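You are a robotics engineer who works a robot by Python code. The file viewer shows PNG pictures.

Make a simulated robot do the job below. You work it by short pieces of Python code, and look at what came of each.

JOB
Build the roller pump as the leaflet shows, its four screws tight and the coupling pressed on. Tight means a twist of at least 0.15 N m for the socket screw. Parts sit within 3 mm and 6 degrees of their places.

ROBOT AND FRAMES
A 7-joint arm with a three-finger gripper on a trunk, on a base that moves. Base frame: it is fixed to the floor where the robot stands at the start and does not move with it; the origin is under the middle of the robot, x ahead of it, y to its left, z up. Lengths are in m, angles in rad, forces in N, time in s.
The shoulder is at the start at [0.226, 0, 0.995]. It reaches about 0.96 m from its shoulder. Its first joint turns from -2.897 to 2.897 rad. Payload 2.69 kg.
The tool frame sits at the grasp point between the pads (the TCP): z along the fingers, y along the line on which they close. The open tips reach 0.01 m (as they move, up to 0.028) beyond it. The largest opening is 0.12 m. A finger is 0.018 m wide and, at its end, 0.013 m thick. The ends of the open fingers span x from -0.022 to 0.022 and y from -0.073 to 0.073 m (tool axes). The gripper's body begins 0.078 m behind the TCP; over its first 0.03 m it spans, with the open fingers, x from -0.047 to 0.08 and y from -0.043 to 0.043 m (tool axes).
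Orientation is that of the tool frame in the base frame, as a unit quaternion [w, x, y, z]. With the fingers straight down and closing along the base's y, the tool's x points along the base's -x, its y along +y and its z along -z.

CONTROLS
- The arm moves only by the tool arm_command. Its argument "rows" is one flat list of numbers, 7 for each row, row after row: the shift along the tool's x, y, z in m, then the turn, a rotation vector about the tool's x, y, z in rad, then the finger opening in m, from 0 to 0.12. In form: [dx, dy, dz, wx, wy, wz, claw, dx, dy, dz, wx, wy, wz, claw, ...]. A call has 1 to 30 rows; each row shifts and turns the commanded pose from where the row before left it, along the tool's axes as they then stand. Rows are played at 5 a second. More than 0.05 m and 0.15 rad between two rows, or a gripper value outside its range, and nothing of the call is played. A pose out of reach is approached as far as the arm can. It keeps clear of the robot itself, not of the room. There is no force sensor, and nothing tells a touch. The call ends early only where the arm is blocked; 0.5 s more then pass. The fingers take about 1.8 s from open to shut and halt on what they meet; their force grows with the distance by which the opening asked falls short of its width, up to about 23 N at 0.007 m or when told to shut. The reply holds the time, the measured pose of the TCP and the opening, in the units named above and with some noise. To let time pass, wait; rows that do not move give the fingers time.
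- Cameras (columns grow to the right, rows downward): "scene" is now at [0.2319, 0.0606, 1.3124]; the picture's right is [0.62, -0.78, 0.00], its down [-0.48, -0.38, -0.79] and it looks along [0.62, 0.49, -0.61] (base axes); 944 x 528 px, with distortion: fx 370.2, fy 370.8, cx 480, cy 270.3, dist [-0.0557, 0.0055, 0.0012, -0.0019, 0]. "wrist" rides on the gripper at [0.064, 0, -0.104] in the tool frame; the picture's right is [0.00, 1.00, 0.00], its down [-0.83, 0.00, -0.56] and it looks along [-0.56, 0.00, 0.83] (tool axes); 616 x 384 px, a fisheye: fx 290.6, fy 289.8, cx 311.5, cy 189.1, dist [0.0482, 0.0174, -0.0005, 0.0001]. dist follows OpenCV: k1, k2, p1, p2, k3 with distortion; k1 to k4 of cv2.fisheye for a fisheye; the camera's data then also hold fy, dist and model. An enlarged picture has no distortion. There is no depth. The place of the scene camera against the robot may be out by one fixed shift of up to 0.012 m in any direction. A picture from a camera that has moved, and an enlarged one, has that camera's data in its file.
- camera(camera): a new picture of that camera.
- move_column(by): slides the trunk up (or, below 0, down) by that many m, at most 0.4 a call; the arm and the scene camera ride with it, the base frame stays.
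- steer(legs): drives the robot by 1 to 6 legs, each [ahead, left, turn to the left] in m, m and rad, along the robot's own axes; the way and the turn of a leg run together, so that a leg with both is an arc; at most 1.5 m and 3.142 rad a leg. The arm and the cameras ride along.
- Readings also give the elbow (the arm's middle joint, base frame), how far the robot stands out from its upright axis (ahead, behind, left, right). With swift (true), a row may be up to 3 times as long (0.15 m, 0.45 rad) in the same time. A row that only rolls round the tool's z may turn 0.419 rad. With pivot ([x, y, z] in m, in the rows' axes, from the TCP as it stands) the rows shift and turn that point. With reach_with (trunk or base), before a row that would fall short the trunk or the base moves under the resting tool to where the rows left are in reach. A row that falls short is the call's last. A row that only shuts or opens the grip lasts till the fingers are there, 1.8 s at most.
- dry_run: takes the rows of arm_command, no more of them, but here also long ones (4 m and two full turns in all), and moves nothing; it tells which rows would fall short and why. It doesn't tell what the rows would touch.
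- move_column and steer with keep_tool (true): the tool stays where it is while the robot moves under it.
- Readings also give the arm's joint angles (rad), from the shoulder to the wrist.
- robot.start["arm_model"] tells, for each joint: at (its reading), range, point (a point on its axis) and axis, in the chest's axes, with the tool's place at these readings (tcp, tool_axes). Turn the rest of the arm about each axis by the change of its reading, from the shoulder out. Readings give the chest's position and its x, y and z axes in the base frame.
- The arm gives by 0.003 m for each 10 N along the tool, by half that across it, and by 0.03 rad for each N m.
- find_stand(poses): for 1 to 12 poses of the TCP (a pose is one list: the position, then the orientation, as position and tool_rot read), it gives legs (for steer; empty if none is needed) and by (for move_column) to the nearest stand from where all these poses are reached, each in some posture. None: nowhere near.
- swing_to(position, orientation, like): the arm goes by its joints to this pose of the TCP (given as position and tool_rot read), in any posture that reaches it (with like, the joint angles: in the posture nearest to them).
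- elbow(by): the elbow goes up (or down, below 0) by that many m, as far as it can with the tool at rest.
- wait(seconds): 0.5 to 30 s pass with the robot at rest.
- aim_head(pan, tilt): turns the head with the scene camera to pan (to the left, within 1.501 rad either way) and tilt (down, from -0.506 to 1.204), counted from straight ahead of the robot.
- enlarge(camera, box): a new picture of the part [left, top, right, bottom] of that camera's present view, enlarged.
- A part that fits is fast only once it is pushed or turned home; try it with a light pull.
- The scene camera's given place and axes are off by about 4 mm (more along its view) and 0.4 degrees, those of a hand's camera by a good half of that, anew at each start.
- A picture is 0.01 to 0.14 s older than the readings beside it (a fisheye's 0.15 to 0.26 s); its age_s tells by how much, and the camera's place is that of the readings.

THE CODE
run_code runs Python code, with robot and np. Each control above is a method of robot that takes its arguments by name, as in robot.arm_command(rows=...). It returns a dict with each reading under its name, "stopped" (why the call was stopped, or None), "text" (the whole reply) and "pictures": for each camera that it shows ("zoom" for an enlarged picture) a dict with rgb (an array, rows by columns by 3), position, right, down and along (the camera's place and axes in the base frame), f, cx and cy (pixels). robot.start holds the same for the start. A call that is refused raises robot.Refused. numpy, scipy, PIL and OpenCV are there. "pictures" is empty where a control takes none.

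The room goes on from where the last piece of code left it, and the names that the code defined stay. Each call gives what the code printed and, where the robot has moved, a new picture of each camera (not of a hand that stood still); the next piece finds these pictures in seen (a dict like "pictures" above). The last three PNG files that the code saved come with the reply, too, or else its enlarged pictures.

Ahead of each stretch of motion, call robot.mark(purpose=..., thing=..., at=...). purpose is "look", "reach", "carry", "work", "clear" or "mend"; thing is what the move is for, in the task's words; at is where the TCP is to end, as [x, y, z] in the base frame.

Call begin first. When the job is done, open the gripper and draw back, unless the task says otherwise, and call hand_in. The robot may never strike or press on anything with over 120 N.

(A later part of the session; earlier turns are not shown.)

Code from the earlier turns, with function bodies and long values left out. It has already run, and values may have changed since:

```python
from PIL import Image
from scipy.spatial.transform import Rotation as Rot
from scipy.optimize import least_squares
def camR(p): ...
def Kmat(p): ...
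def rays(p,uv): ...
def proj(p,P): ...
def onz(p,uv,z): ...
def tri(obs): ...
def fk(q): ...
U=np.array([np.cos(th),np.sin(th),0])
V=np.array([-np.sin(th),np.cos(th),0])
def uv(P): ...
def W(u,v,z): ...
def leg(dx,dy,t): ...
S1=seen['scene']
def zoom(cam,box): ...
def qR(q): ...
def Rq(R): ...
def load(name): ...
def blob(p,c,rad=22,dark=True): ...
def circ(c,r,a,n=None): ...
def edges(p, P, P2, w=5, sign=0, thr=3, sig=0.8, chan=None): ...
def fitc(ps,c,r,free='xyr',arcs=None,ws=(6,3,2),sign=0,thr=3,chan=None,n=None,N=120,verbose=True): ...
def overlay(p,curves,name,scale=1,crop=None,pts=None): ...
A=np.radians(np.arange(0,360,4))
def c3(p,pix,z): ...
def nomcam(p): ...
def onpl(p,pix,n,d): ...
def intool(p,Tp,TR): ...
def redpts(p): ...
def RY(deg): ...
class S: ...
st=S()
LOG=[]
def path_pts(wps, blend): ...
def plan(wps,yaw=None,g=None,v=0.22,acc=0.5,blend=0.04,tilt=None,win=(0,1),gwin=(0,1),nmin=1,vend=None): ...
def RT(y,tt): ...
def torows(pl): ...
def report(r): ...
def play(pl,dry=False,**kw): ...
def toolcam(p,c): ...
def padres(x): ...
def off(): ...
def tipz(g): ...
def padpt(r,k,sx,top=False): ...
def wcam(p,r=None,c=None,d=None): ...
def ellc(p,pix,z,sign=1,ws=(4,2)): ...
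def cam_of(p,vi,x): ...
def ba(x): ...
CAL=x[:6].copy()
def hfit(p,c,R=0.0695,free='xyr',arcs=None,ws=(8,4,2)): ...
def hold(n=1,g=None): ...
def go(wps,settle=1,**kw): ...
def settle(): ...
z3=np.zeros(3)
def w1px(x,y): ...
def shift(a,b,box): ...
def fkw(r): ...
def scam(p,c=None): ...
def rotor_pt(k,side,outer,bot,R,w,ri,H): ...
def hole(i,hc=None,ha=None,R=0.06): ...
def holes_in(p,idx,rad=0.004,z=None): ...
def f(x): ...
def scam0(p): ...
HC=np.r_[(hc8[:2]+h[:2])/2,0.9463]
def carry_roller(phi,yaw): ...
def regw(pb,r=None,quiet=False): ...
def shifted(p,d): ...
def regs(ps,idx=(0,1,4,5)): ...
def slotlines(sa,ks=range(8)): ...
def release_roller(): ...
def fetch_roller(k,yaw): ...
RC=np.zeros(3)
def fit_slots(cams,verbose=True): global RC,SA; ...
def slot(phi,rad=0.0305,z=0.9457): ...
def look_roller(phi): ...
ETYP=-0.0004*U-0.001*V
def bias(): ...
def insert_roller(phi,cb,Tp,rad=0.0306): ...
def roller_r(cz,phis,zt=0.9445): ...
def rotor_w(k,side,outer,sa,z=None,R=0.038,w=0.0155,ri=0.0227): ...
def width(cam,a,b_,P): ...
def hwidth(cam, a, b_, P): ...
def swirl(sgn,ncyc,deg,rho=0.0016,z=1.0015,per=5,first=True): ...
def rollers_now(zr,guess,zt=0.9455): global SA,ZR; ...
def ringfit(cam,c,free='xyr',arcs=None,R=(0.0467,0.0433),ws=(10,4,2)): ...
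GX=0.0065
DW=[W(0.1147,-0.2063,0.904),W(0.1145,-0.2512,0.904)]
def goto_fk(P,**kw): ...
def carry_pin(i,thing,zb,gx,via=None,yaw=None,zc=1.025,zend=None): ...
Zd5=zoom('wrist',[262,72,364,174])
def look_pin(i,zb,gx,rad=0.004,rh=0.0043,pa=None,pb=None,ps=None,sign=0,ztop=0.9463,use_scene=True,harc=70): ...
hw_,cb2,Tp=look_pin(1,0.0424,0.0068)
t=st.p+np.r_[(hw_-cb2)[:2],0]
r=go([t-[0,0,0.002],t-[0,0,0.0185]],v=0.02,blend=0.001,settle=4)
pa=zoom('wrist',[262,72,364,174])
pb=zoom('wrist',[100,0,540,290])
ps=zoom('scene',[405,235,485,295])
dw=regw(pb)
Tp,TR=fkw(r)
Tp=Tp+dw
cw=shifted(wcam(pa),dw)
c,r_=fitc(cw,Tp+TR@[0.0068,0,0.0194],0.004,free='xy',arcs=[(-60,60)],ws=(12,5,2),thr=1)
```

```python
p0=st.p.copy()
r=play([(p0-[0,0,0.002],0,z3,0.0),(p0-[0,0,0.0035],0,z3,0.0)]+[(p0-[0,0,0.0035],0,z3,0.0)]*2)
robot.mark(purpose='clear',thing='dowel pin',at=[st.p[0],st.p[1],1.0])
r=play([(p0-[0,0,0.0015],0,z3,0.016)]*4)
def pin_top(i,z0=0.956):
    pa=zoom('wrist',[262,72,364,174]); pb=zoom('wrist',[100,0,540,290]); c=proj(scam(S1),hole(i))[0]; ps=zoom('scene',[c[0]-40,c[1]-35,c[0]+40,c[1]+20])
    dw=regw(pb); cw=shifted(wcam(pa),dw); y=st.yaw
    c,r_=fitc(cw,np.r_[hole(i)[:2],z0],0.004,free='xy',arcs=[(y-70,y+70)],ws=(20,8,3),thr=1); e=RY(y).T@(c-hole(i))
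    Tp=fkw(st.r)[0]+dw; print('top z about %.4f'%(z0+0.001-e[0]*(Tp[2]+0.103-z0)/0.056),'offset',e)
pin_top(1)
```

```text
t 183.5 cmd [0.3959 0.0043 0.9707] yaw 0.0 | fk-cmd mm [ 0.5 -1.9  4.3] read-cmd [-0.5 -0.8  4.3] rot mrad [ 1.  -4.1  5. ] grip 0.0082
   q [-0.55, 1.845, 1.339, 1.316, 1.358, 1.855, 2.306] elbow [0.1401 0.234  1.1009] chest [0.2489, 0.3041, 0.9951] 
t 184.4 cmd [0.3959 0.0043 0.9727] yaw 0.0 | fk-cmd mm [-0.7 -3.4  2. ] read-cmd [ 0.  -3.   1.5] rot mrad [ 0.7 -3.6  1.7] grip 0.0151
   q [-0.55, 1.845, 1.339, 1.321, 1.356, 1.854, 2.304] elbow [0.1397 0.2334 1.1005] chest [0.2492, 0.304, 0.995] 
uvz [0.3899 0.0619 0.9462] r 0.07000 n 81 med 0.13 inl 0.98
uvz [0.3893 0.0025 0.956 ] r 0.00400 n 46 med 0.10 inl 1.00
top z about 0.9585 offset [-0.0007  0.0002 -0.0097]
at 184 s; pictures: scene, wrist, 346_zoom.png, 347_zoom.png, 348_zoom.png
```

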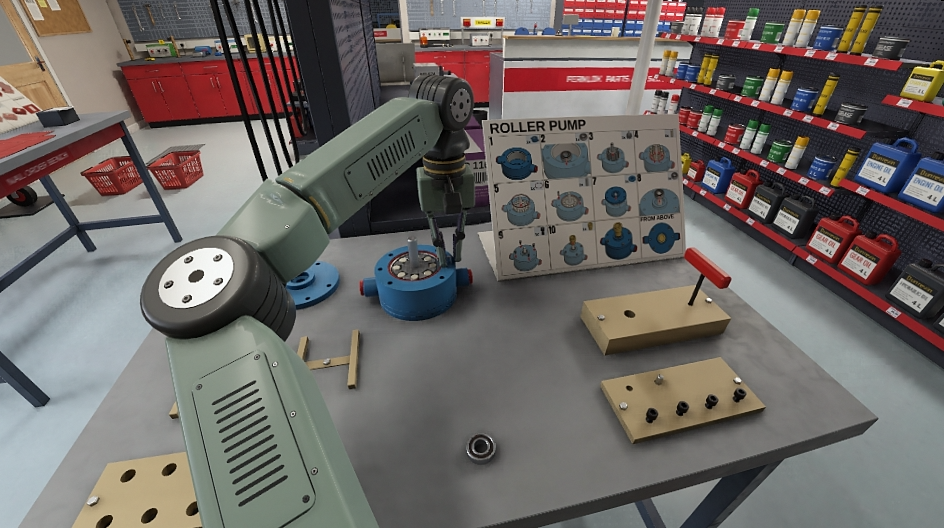

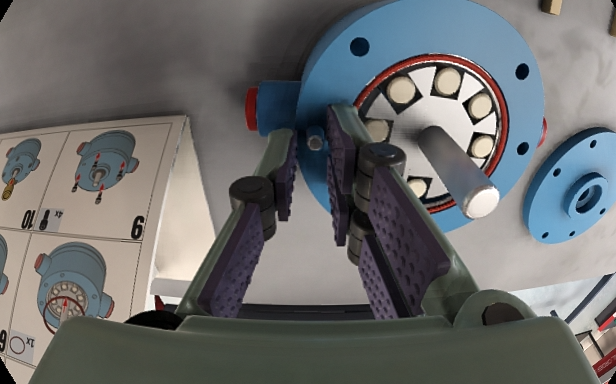

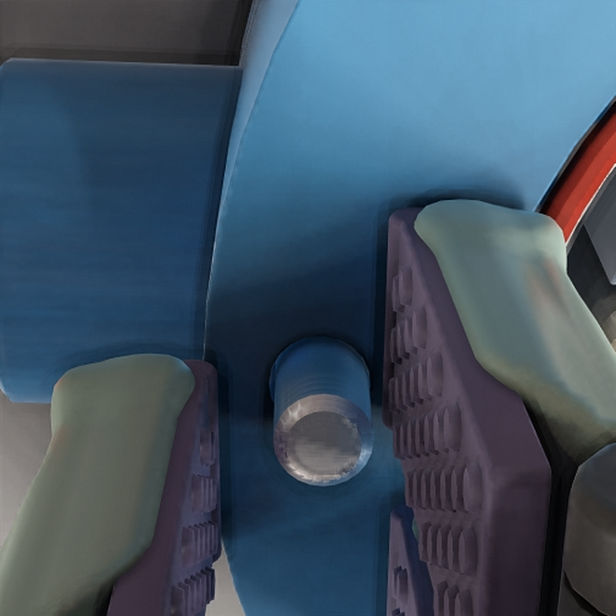

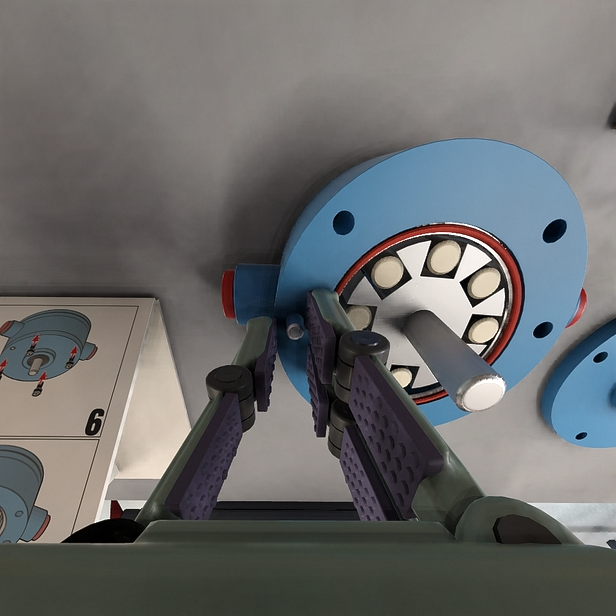

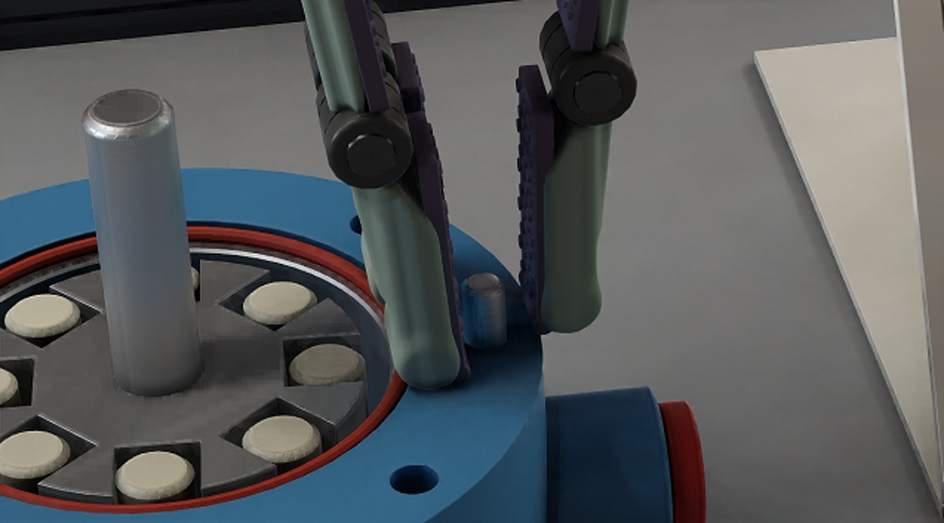

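```python
tg=np.r_[(DW[1]+GX*U)[:2],0.9225]+0.0025*V-0.0003*U
robot.mark(purpose='reach',thing='dowel pin',at=tg.tolist())
r=go([np.r_[st.p[:2],1.02],W(0.24,-0.12,1.0),tg+[0,0,0.05],tg],g=0.016,blend=[0.025,0.08,0.03],v=0.22,acc=0.4,settle=4)
pa=zoom('wrist',[262,82,364,184]); b1=wcam(pa); Tp,TR=fkw(r)
c,r_=fitc(b1,DW[1]-[0,0,0.001],0.004,free='xy',arcs=[(-90,90)],ws=(20,8,3),thr=1); ct=TR.T@(c-Tp); print('dowel in tool',ct)
overlay(b1,[circ(c,0.004,A)],'a.png',1)
```

```text
t 188.1 cmd [ 0.1207 -0.2487  0.9225] yaw 0.0 | fk-cmd mm [-0.6 -2.1 -0.4] read-cmd [ 1.6 -2.6 -1.5] rot mrad [ 1.6 -3.2  3.1] grip 0.016
   q [-0.178, 1.932, 1.389, 1.915, 1.173, 1.613, 1.358] elbow [0.1611 0.1072 1.1276] chest [0.2493, 0.3041, 0.9953] 
uvz [ 0.1143 -0.2511  0.903 ] r 0.00400 n 60 med 0.07 inl 1.00
dowel in tool [ 0.0059 -0.0003  0.0191]
at 188 s; pictures: scene, wrist, a.png
```

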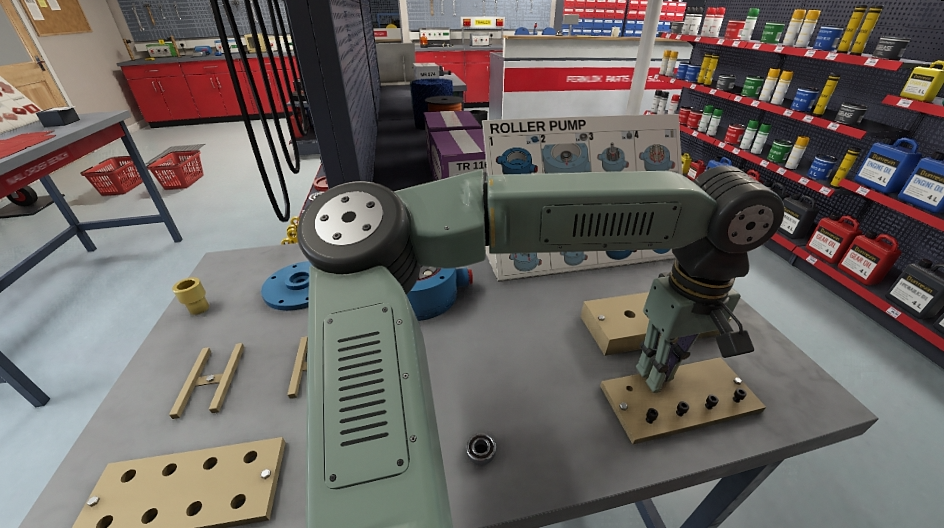

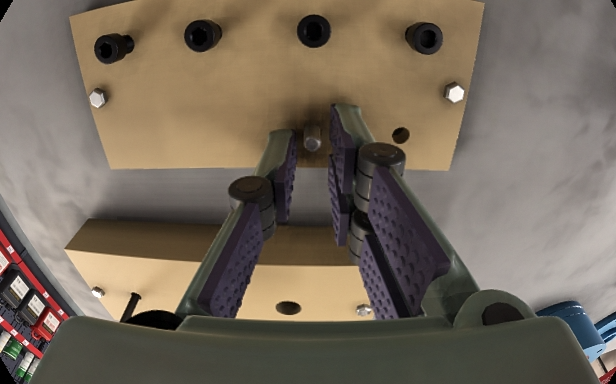

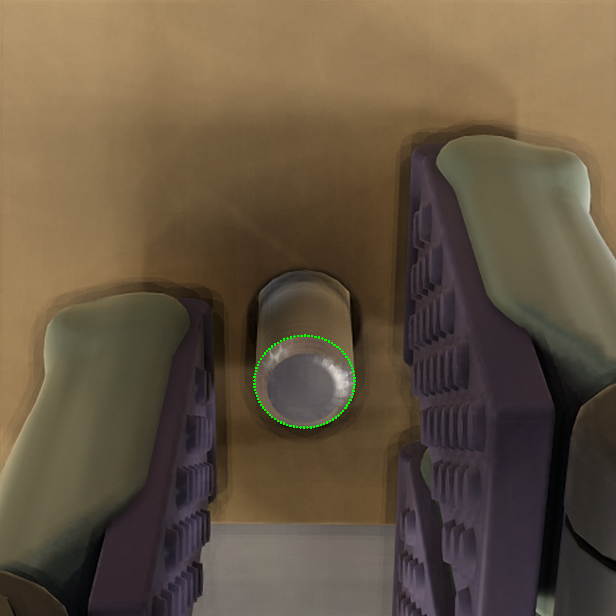

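```python
rS=st.r; ZS=[zoom('wrist',[c-45,0,c+45,90]) for c in (424,313,203,110)]
r=play(hold(3,0.0))
def carry_pin(i,thing,zb,gx,via=None,yaw=None,zc=1.025,zend=None):
    h_=hole(i); y=st.yaw if yaw is None else yaw
    hov=np.r_[h_[:2],0.9463+zb+0.003+ (zend or 0)]-RY(y)@[gx,0,0]-ETYP+0.001*V
    robot.mark(purpose='carry',thing=thing,at=(hov-[0,0,0.015]).tolist())
    w_=[np.r_[st.p[:2],st.p[2]+0.055]]+(via or [])+[np.r_[hov[:2],max(zc,hov[2]+0.03)],hov]
    return go(w_,yaw=y,blend=[0.03]+[0.08]*len(via or [])+[0.02],v=0.22,acc=0.4,win=(0.2,0.8),settle=5)
r=carry_pin(4,'dowel pin',0.0421,0.006,via=[W(0.29,0.09,1.03)])
hw_,cb2,Tp=look_pin(4,0.0421,0.006)
```

```text
t 189.3 cmd [ 0.1207 -0.2487  0.9225] yaw 0.0 | fk-cmd mm [-0.6 -2.1 -0.4] read-cmd [ 1.7 -2.6 -1.5] rot mrad [ 1.6 -3.2  3.1] grip 0.0079
   q [-0.178, 1.932, 1.389, 1.915, 1.173, 1.613, 1.358] elbow [0.1611 0.1072 1.1276] chest [0.2493, 0.3041, 0.9953] 
t 193.6 cmd [0.398  0.1243 0.9914] yaw 0.0 | fk-cmd mm [ 0.2 -2.3 -0.3] read-cmd [ 0.3 -1.5  0.8] rot mrad [ 0.7 -3.3  2.1] grip 0.0079
   q [-0.756, 1.873, 1.332, 1.297, 1.335, 1.871, 2.524] elbow [0.0995 0.2931 1.1121] chest [0.2496, 0.3052, 0.9965] 
uvz [0.3897 0.0606 0.9446] r 0.07000 n 83 med 0.14 inl 0.96
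uvz [0.392  0.1226 0.9463] r 0.00430 n 62 med 0.18 inl 1.00
hole seen - nominal mm [0.41 0.34 0.  ]
uvz [0.3927 0.1234 0.9517] r 0.00400 n 66 med 0.10 inl 1.00
wrist only: bottom in tool [ 0.006  -0.0004  0.0411] hole-bottom mm [-0.7  -0.72 -5.38]
uvz [0.3896 0.1202 0.9463] r 0.00430 n 36 med 0.09 inl 1.00
uvz [0.3927 0.1234 0.9517] r 0.00400 n 120 med 0.20 inl 0.87
both: bottom in tool [ 0.006  -0.0004  0.041 ] hole-bottom mm [-0.68 -0.71 -5.44]
at 194 s; pictures: scene, wrist, a.png, b.png
```

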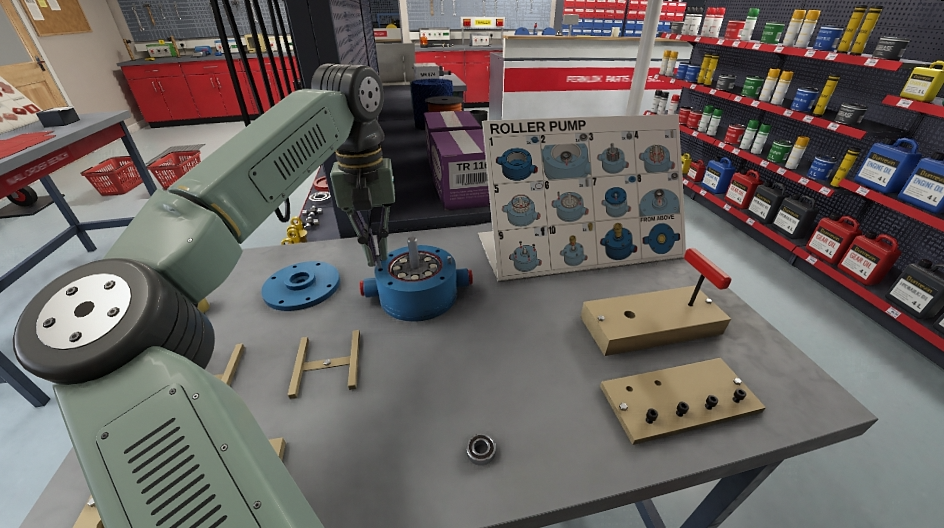

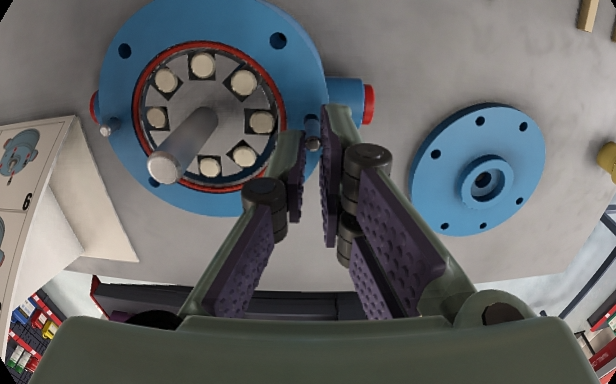

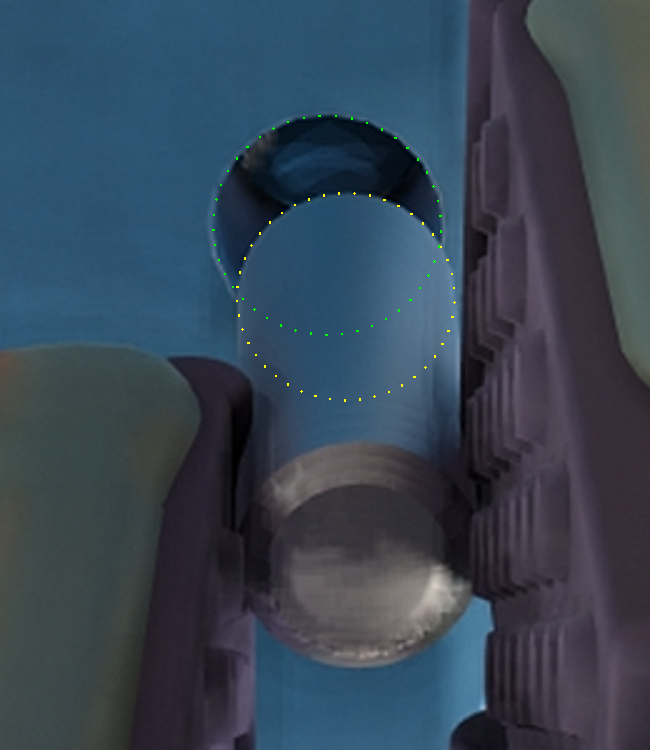

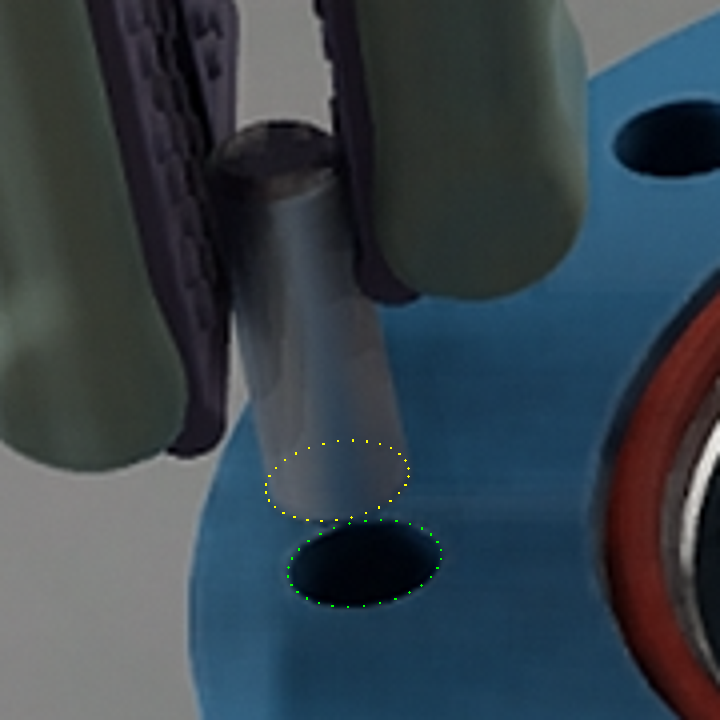

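```python
def start_pin(hw_,cb2,depth=0.004,ztop=0.9463):
    e0=(fkw(st.r)[0]-st.p)[2]
    t=st.p+np.r_[(hw_-cb2)[:2],0]; dz=cb2[2]-0.001-ztop+depth
    r=go([t-[0,0,0.001],t-[0,0,dz]],v=0.02,blend=0.0008,settle=2,nmin=3)
    e1=(fkw(st.r)[0]-st.p)[2]; print('z lag change mm %.1f'%(1e3*(e1-e0))); return e1-e0
if start_pin(hw_,cb2)<0.0025:
    r=go([st.p-[0,0,0.0105]],v=0.025,settle=2)
    pa=zoom('wrist',[262,72,364,174]); Tp,TR=fkw(r)
    c,r_=fitc(wcam(pa),Tp+TR@[0.006,0,0.0191],0.004,free='xy',arcs=[(-60,60)],ws=(12,5,2),thr=1); print('dowel in tool',TR.T@(c-Tp),'tool',uv(Tp))
```

```text
t 194.7 cmd [0.3973 0.1236 0.983 ] yaw 0.0 | fk-cmd mm [-0.2 -2.1 -0.4] read-cmd [ 0.6 -0.1 -0.5] rot mrad [ 0.9 -3.3  3.5] grip 0.0079
   q [-0.764, 1.861, 1.337, 1.319, 1.34, 1.859, 2.513] elbow [0.0997 0.2969 1.1055] chest [0.2496, 0.3051, 0.9965] 
z lag change mm -0.1
t 195.8 cmd [0.3973 0.1236 0.9725] yaw 0.0 | fk-cmd mm [-0.2 -2.   2.4] read-cmd [ 0.7 -1.4  2.9] rot mrad [ 0.8 -5.3  2.9] grip 0.0079
   q [-0.77, 1.85, 1.342, 1.335, 1.347, 1.847, 2.508] elbow [0.0994 0.2972 1.1019] chest [0.2493, 0.3051, 0.9967] 
uvz [0.3914 0.1215 0.9557] r 0.00400 n 40 med 0.08 inl 0.95
dowel in tool [ 0.0058 -0.      0.0191] tool [0.3972 0.1215 0.9749]
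at 196 s; pictures: scene, wrist, 365_zoom.png
```

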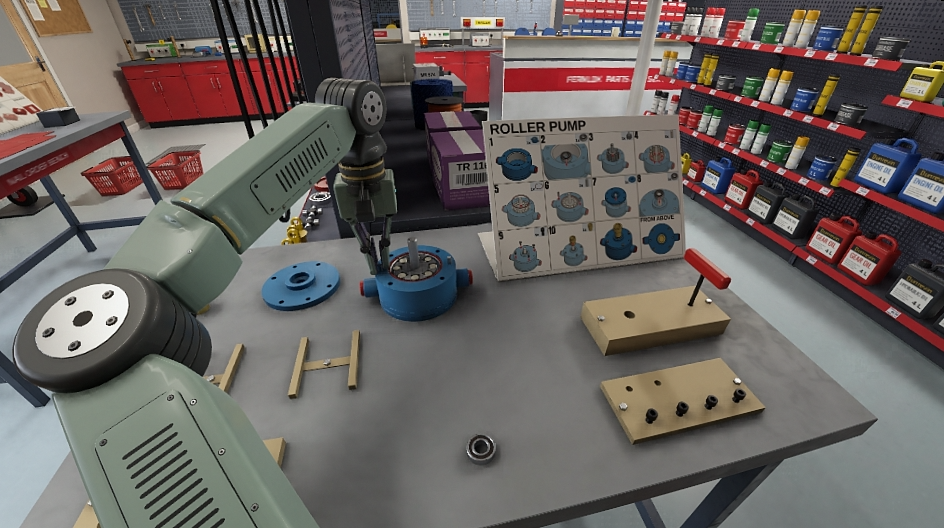

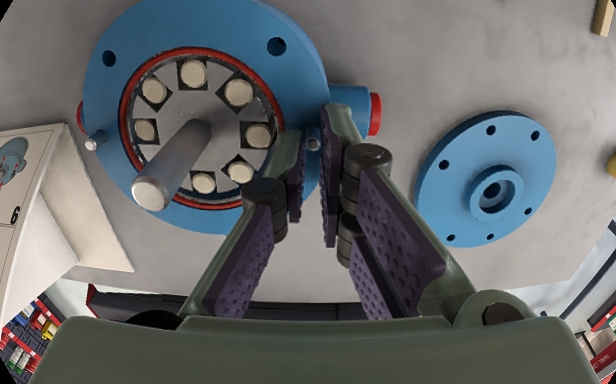

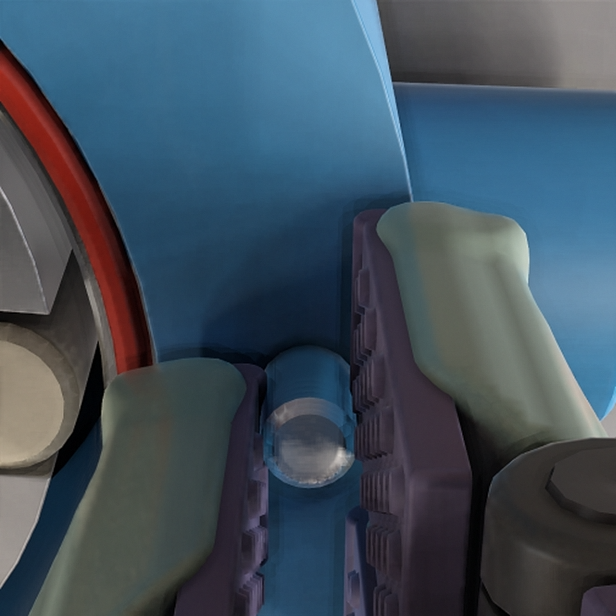

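```python
robot.mark(purpose='clear',thing='dowel pin',at=[st.p[0],st.p[1],1.0])
r=play([(st.p+[0,0,0.002],0,z3,0.016)]*5); rc0=r
pin_top(4)
Zc=zoom('wrist',[405,100,570,260]); Zcs=zoom('scene',[245,250,355,320]); pb=zoom('wrist',[60,0,540,290]); dwc=regw(pb)
Image.fromarray(Zc['rgb']).save('a.png'); Image.fromarray(Zcs['rgb']).save('b.png')
```

```text
t 196.9 cmd [0.3973 0.1236 0.9745] yaw 0.0 | fk-cmd mm [-0.  -1.5 -0.5] read-cmd [ 0.8 -0.6 -0.4] rot mrad [3.3 1.8 4.3] grip 0.0161
   q [-0.766, 1.85, 1.346, 1.328, 1.346, 1.852, 2.51] elbow [0.098  0.2978 1.1025] chest [0.2496, 0.3051, 0.9965] 
uvz [0.3901 0.0619 0.9449] r 0.07000 n 79 med 0.14 inl 0.94
uvz [0.3923 0.1225 0.956 ] r 0.00400 n 46 med 0.10 inl 1.00
top z about 0.9585 offset [-0.0007  0.0002 -0.0097]
uvz [0.3901 0.0619 0.9449] r 0.07000 n 88 med 0.11 inl 0.91
at 197 s; pictures: scene, wrist, a.png, b.png
```

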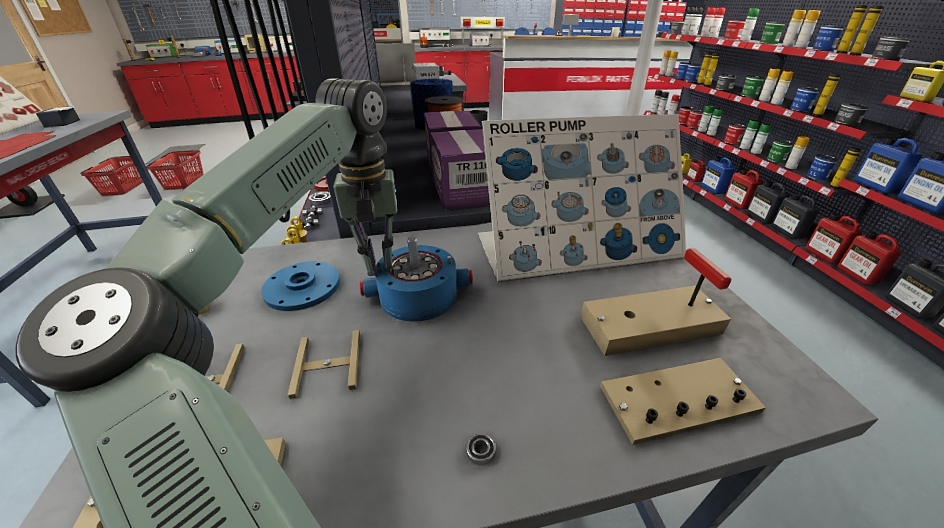

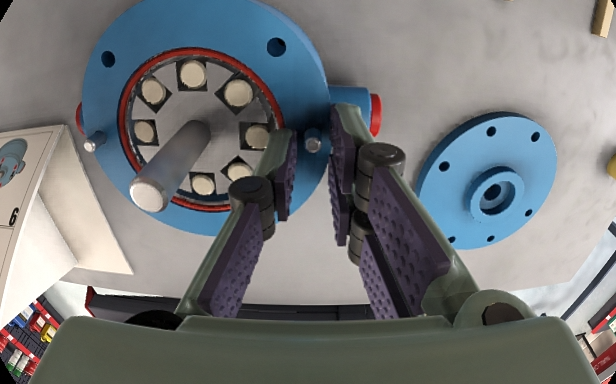

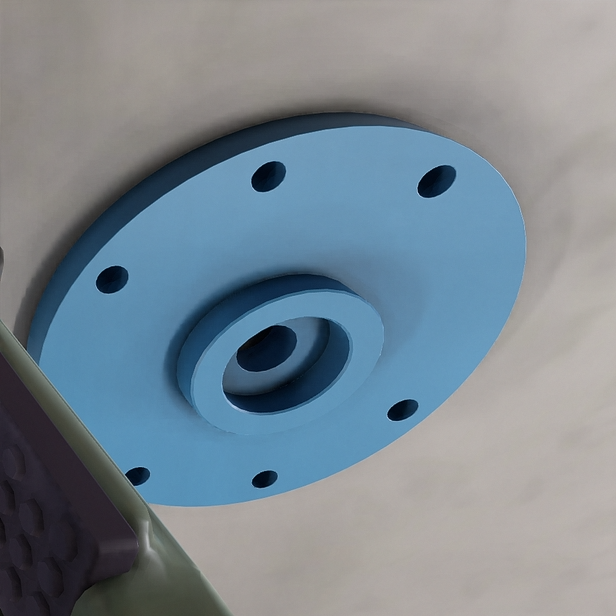

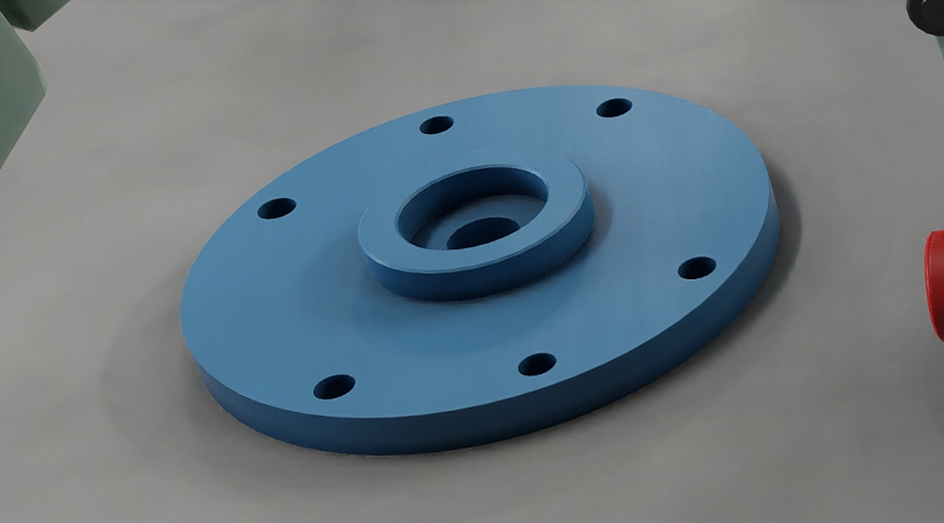

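```python
cc=wcam(Zc); sc_=scam(Zcs)
c,r_=c3(cc,[(370,126),(526,235),(180,505),(45,340),(420,430)],0.893); print(uv(c),r_)
CC,_=fitc(cc,c,0.07,free='xyz',ws=(8,4,2),thr=3)
hp=[blob(cc,p,28 if i<3 else 22)[0] for i,p in enumerate([(268,176),(437,181),(112,279),(403,410),(264,479)])]
P=onz(cc,hp,CC[2]); d=uv(P)-uv(CC); print('holes r',np.hypot(d[:,0],d[:,1]),'angles',np.degrees(np.arctan2(d[:,1],d[:,0])))
for z in (0.901,0.902,0.903,0.904):
    c,r_=c3(cc,[(191,390),(300,290),(383,340),(250,434)],z); c2_,r2_=c3(cc,[(222,388),(310,316),(353,345),(262,413)],z); print(z,uv(c),r_,uv(c2_),r2_)
c,r_=c3(sc_,[(182,310),(350,417),(768,175),(580,85)],CC[2]); print('scene',uv(c),r_)
c0,_=fitc(sc_,c,0.07,free='xyr',ws=(5,3,2),thr=2); cb,_=fitc(sc_,c0-[0,0,0.012],_,free='z',arcs=[(130,260)],ws=(8,3,2),thr=1,chan=[0,0,1],sign=-1)
```

```text
[0.4603 0.279  0.893 ] 0.06933050162199422
uvz [0.4618 0.2803 0.8901] r 0.07000 n 100 med 0.18 inl 0.92
holes r [0.0601 0.0602 0.0602 0.0601 0.0601] angles [-158.7923  156.1384 -113.654    66.2082   21.0671]
0.901 [0.4607 0.279  0.901 ] 0.02674799578136149 [0.461  0.2796 0.901 ] 0.01805744982479118
0.902 [0.46   0.2781 0.902 ] 0.026595850331230863 [0.4603 0.2787 0.902 ] 0.01795473712608134
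0.903 [0.4592 0.2772 0.903 ] 0.02644370488110224 [0.4595 0.2778 0.903 ] 0.017852024427360974
0.904 [0.4585 0.2763 0.904 ] 0.026291559430975667 [0.4588 0.2769 0.904 ] 0.01774931172867055
scene [0.462  0.2776 0.89  ] 0.069567762744936
uvz [0.4621 0.278  0.8901] r 0.06971 n 119 med 0.15 inl 1.00
uvz [0.4621 0.278  0.879 ] r 0.06971 n 37 med 0.24 inl 0.92
at 197 s; pictures: none, as the robot has not moved
```

```python
tg=np.r_[CC[:2],0.9225]-ETYP+0.0007*V
robot.mark(purpose='reach',thing='cover',at=tg.tolist())
w_=[np.r_[st.p[:2],1.012],W(0.44,0.22,1.0),tg+[0,0,0.04],tg]; kw=dict(yaw=21.2,g=0.068,blend=[0.015,0.05,0.025],win=(0.2,0.8),gwin=(0.15,0.75),v=0.18,acc=0.4)
print(robot.dry_run(rows=sum(torows(plan(w_,**kw)),[]))['text'])
r=go(w_,settle=5,**kw); rc=r
Zc2=zoom('wrist',[150,0,480,270]); Zc3=zoom('wrist',[235,70,395,230]); Zcs2=zoom('scene',[245,240,355,320])
```

```text
every row is in reach
t 200.0 cmd [0.4622 0.282  0.9225] yaw 21.2 | fk-cmd mm [-1.9 -1.2  0.3] read-cmd [-1.4 -0.6  0.3] rot mrad [-1.9  0.7 -2.3] grip 0.0677
   q [-0.749, 1.785, 1.463, 0.864, 1.473, 1.791, 2.634] elbow [0.1112 0.2949 1.0748] chest [0.2496, 0.3052, 0.9965]
at 200 s; pictures: scene, wrist, 377_zoom.png, 378_zoom.png, 379_zoom.png
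```

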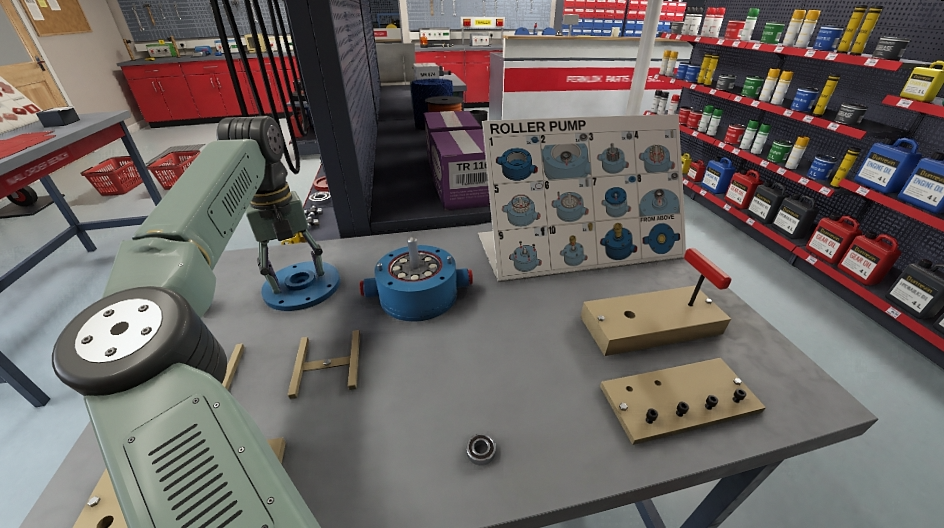

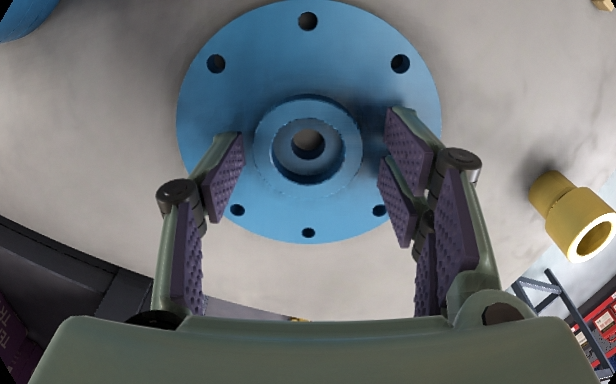

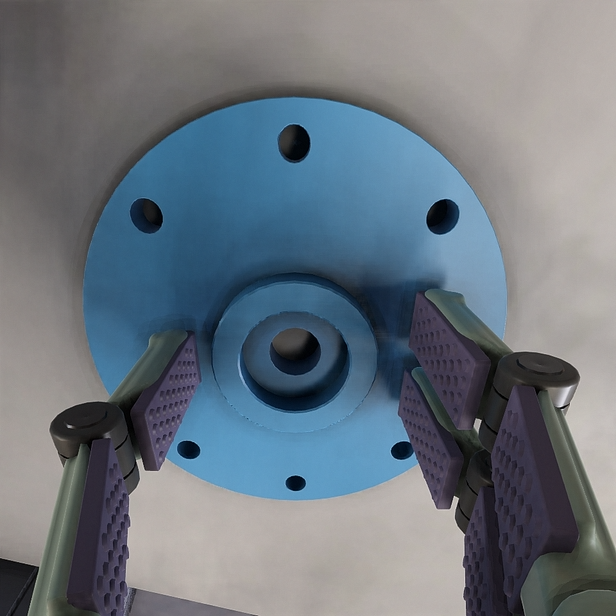

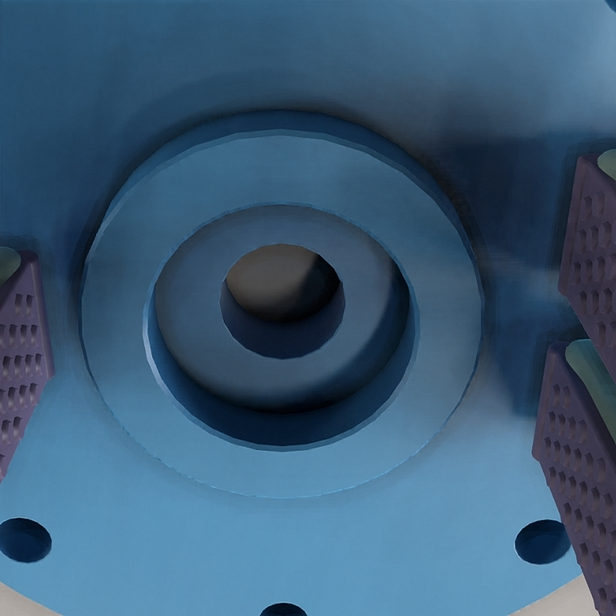

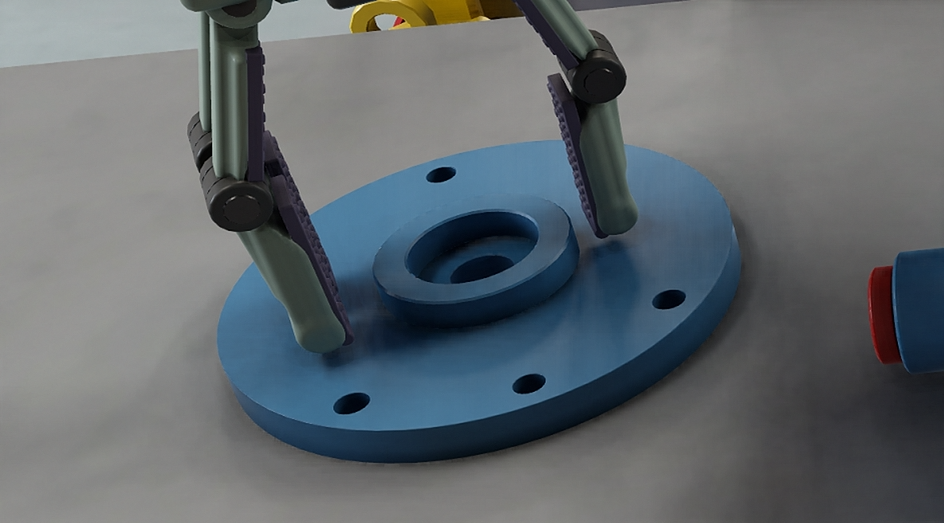

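```python
def cover_pose(pic,x0,ks=(0,1,7,3,4,5),verbose=True):
    tc=toolcam(pic,CAL); x=np.array(x0,float)
    def ring(x,c,r_,a): 
        R=Rot.from_rotvec(x[3:6]).as_matrix(); return x[:3]+(np.array(c)+r_*np.c_[np.cos(a),np.sin(a),0*a])@R.T
    items=[([0,0,0],0.07,np.radians(np.arange(0,360,3.)),-1,[-1,0,1])]+[([0.06*np.cos(k*np.pi/4),0.06*np.sin(k*np.pi/4),0],None,np.radians(np.arange(0,360,10.)),1,[0,0,1]) for k in ks]
    rh=0.0045
    for w in (10,4,2):
        ob=[]
        for c,r_,a,sg,ch in items:
            rr=r_ or rh; q,n,ok=edges(tc,ring(x,c,rr,a),ring(x,c,rr*1.02,a),w if r_ else min(w,7),sg,3,chan=ch); ob.append((c,r_,a[ok],q[ok],n[ok]))
        def res(v): return np.concatenate([((proj(tc,ring(v,c,r_ or v[6],a))-q)*n).sum(1) for c,r_,a,q,n in ob if len(a)])
        s_=least_squares(res,np.r_[x[:6],rh],loss='cauchy',f_scale=0.5 if w<5 else 1.5,x_scale=[1e-3]*3+[1e-2]*3+[1e-3]); x=s_.x[:6]; rh=s_.x[6]
    if verbose: print('cover in tool mm',np.round(x[:3]*1e3,2),'rot deg',np.round(np.degrees(x[3:]),2),'hole r',round(rh,5),'n',len(s_.fun),'inl %.2f'%np.mean(np.abs(s_.fun)<0.8))
    return x
Tp,TR=fkw(rc); xc=cover_pose(Zc2,np.r_[TR.T@(CC-Tp)+[0,-0.002,0],0,0,0]); print(uv(Tp+TR@xc[:3]))
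b3=toolcam(Zc3,CAL)
for z in (0.020,0.021,0.022): 
    P=onpl(b3,[(81,320),(280,131),(483,320),(283,498)],[0,0,1],z); print(z,P.mean(0),np.linalg.norm(P[0]-P[2])/2,np.linalg.norm(P[1]-P[3])/2)
```

```text
cover in tool mm [-0.59 -2.58 31.59] rot deg [ 0.04  0.12 -0.05] hole r 0.00453 n 313 inl 0.87
[0.4617 0.2786 0.8912]
0.02 [ 0.0013 -0.0024  0.02  ] 0.026117225179985343 0.0264127998003231
0.021 [ 0.0008 -0.0024  0.021 ] 0.026329950955555865 0.02662793304222731
0.022 [ 0.0003 -0.0024  0.022 ] 0.026542676731126386 0.026843066284131537
at 200 s; pictures: none, as the robot has not moved
```

```python
p1=st.p+TR@[xc[0],xc[1]-0.0002,0.002]
r=play([(p1,21.2,z3,0.066)]+[(p1,21.2,z3,0.04)]*4)
Zc4=zoom('wrist',[150,0,480,270]); xc=cover_pose(Zc4,[0,0,0.0296,0,0,0])
YC=88.56-np.degrees(-xc[5]); print(YC)
hov=np.r_[HC[:2],1.0005+0.0411+0.007]-ETYP+0.001*V
w_=[np.r_[st.p[:2],0.975],W(0.425,0.22,1.055),np.r_[hov[:2],1.058],hov]; kw=dict(yaw=YC,blend=[0.03,0.05,0.01],win=(0.2,0.9),v=0.13,acc=0.25)
print(robot.dry_run(rows=sum(torows(plan(w_,**kw)),[]))['text'])
```

```text
t 201.7 cmd [0.4637 0.2796 0.9205] yaw 21.2 | fk-cmd mm [-2.3  0.1 -0.2] read-cmd [-1.9 -0.   0.3] rot mrad [-1.1  2.4  1.7] grip 0.0537
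   q [-0.744, 1.782, 1.466, 0.86, 1.475, 1.789, 2.63] elbow [0.1117 0.2938 1.0774] chest [0.2496, 0.3052, 0.9965] 
cover in tool mm [ 0.07  0.12 29.49] rot deg [ 0.05  0.1  -0.08] hole r 0.00451 n 262 inl 0.83
88.47751452286087
every row is in reach
at 202 s; pictures: scene, wrist, 382_zoom.png
```

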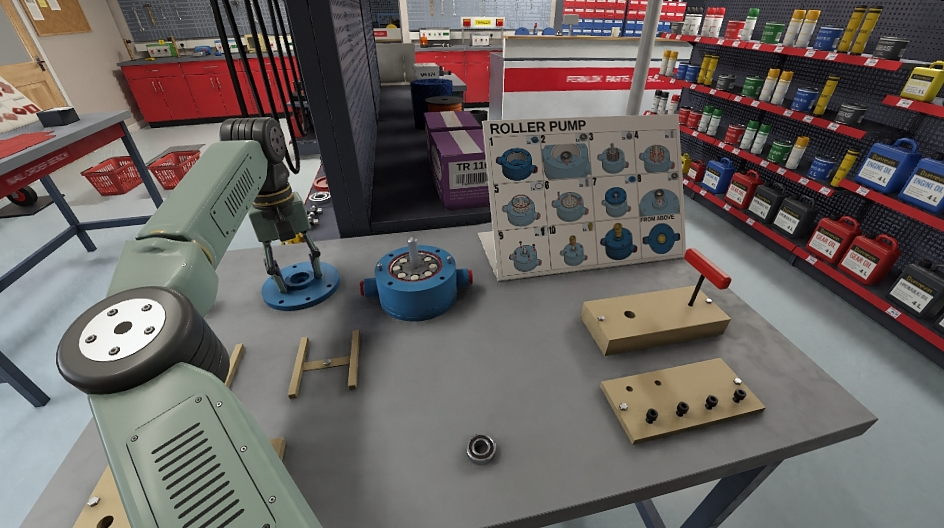

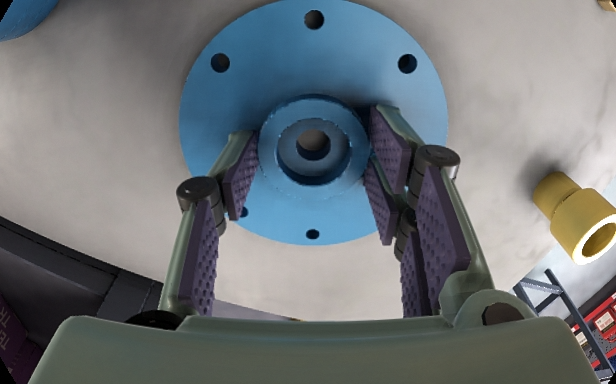

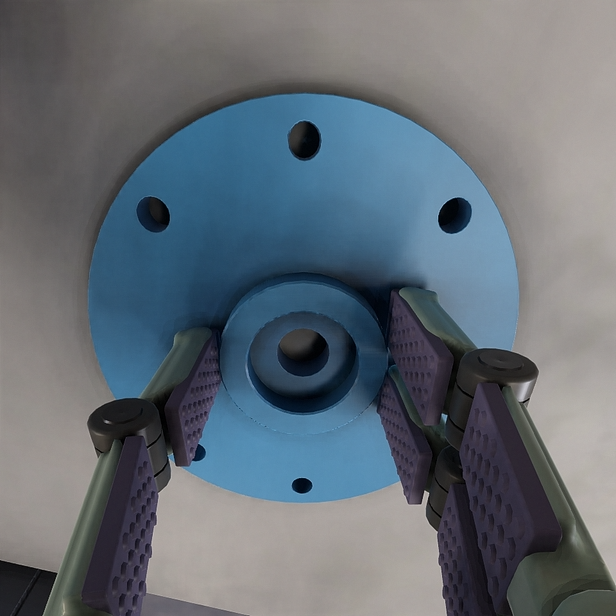

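```python
Zcp=zoom('wrist',[515,160,616,275]); rcp=st.r
robot.mark(purpose='carry',thing='cover',at=[HC[0],HC[1],0.988])
r=go(w_,settle=5,**kw); rc1=r
Zc5=zoom('wrist',[150,0,480,270]); xc=cover_pose(Zc5,xc)
Zc6=zoom('wrist',[265,0,365,100]); Zc7=zoom('wrist',[262,92,364,194]); Zcs3=zoom('scene',[345,190,490,305])
```

```text
t 205.8 cmd [0.3905 0.0643 1.0486] yaw 88.5 | fk-cmd mm [-0.6 -1.1 -1. ] read-cmd [0.8 0.  0.2] rot mrad [ 2.7 -1.8  0.4] grip 0.0394
   q [-0.646, 2.021, 1.382, 1.213, 1.199, 1.887, 0.925] elbow [0.1066 0.2455 1.1602] chest [0.2496, 0.3051, 0.9965] 
cover in tool mm [ 2.1   0.   37.53] rot deg [ -4.51 -14.68  -0.74] hole r 0.00421 n 63 inl 0.63
at 206 s; pictures: scene, wrist, 388_zoom.png, 389_zoom.png, 390_zoom.png
```

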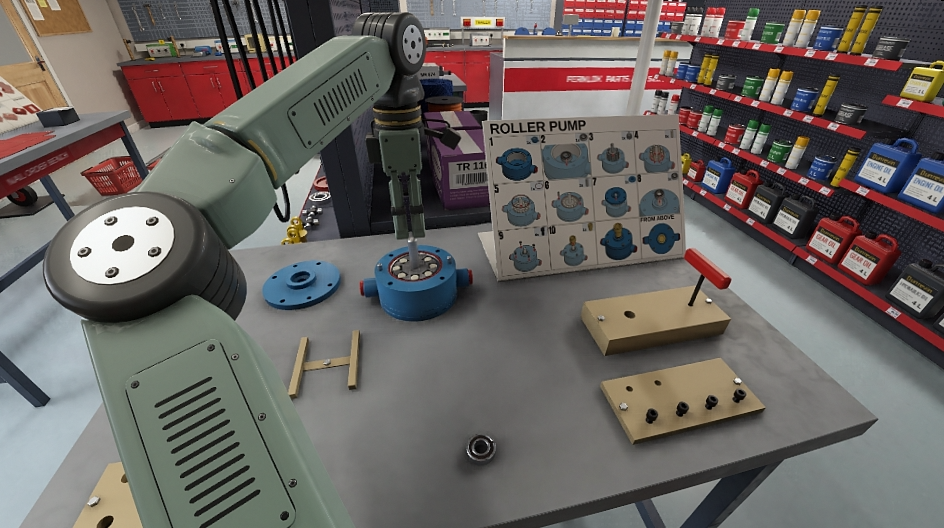

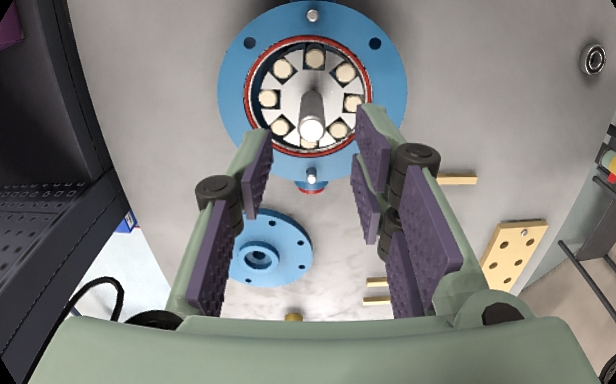

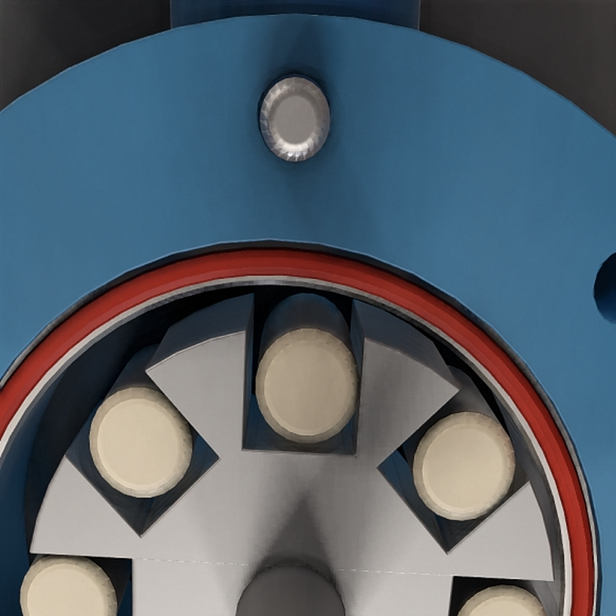

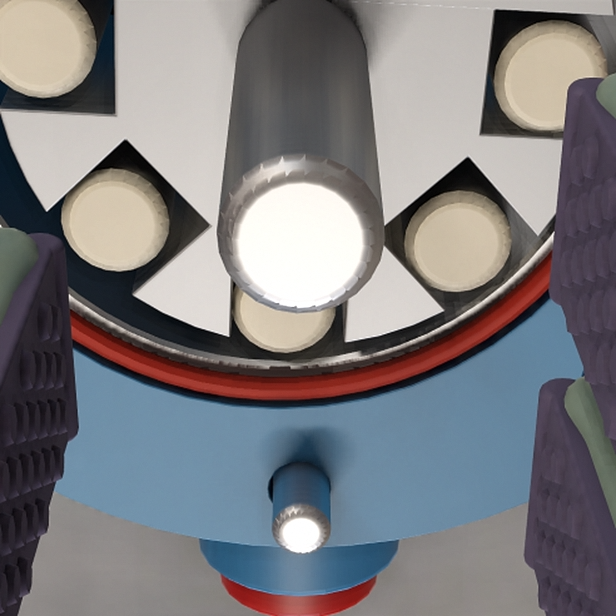

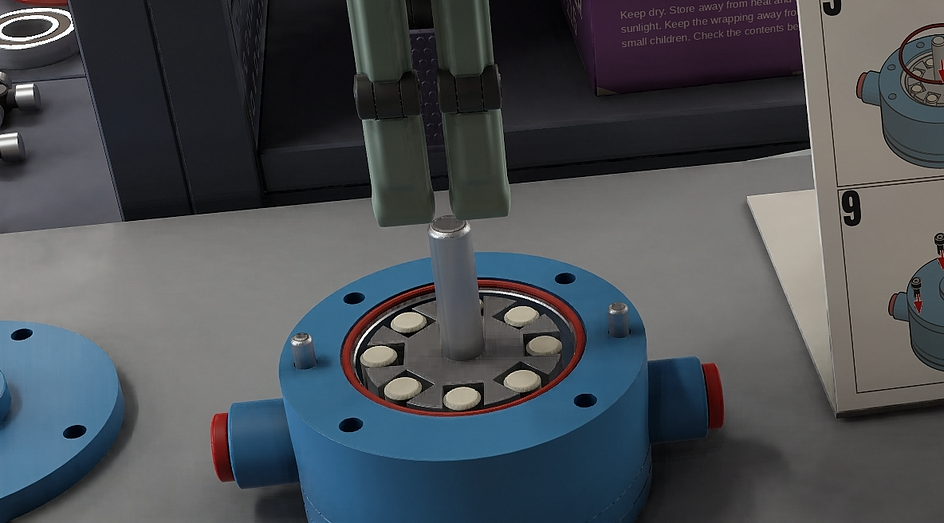

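```python
Zcs4=zoom('scene',[245,250,355,320]); sc4=scam(Zcs4)
c4,_=fitc(sc4,c0,0.0697,free='xy',ws=(15,5,2),thr=2)
hs_old=[(334,386),(537,364),(697,268),(614,107),(436,124),(277,208)]
for p in hs_old:
    a=onz(sc_,blob(sc_,p,30)[0],0.8901)[0]; b_=onz(sc4,blob(sc4,p,30)[0],0.8901)[0]; print(np.round(1e3*(uv(b_)-uv(a)),1))
pz=zoom('wrist',[235,20,395,180]); pb=zoom('wrist',[190,0,440,220]); dw=regw(pb); cz=shifted(wcam(pz),dw); fit_slots([cz])
def roller_r2(cz,phis,zt=0.9455):
    out=[]
    for phi in phis:
        c,r_=fitc(cz,slot(phi,0.0312,zt-0.001),0.007,free='xy',ws=(9,4,2),chan=[0,1,-0.4],sign=-1,thr=1,verbose=False)
        d=c-HC-RC; print(phi,'r mm %.1f'%(1e3*np.hypot(d@U,d@V)),'angle %.1f'%np.degrees(np.arctan2(d@V,d@U))); out.append(circ(c,0.007,A))
    return out
overlay(cz,roller_r2(cz,range(0,360,45)),'a.png',1.3); Image.fromarray(Zcs4['rgb']).save('b.png')
print(LOG[-1][2]['text'])
```

```text
uvz [0.4644 0.2769 0.8901] r 0.06970 n 119 med 0.14 inl 0.99
[ 2.1 -1.6  0. ]
[ 2.6 -1.6  0. ]
[ 2.9 -1.3  0. ]
[ 2.6 -0.6  0. ]
[ 2.  -0.6  0. ]
[ 1.8 -0.8  0. ]
uvz [0.3907 0.0615 0.9453] r 0.07000 n 89 med 0.08 inl 1.00
slots: angle -4.22, centre mm [0.11 0.43] n 176 inl 0.99
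0 r mm 32.0 angle -5.4
45 r mm 31.7 angle 39.4
90 r mm 32.5 angle 84.7
135 r mm 31.1 angle 129.6
180 r mm 30.7 angle 174.7
225 r mm 31.5 angle -140.3
270 r mm 30.7 angle -95.6
315 r mm 31.1 angle -50.6
t: 205.8
position: [0.8841, 0.4993, 1.0488]
tool_rot: [-0.003, 0.806, -0.593, -0.001]
grip_width: 0.0394
joint angles: [-0.646, 2.021, 1.382, 1.213, 1.199, 1.887, 0.925]
elbow: [0.5564, 0.5797, 1.1602]
joints allow a turn about the tool's z of: [2.094, -3.84]
trunk travel left (down, up): [-0.572, 0.041]
robot x, y, heading: [0.1322, 0.2649, 0.325]
stands out: [0.84, 0.306, 0.306, 0.306]
chest position: [0.2496, 0.3051, 0.9965]
chest axes: [[0.948, 0.3183, 0.0], [-0.3183, 0.948, 0.0], [0.0, 0.0, 1.0]]
head pan, tilt: [-0.201, 0.621]
at 206 s; pictures: a.png, b.png
```

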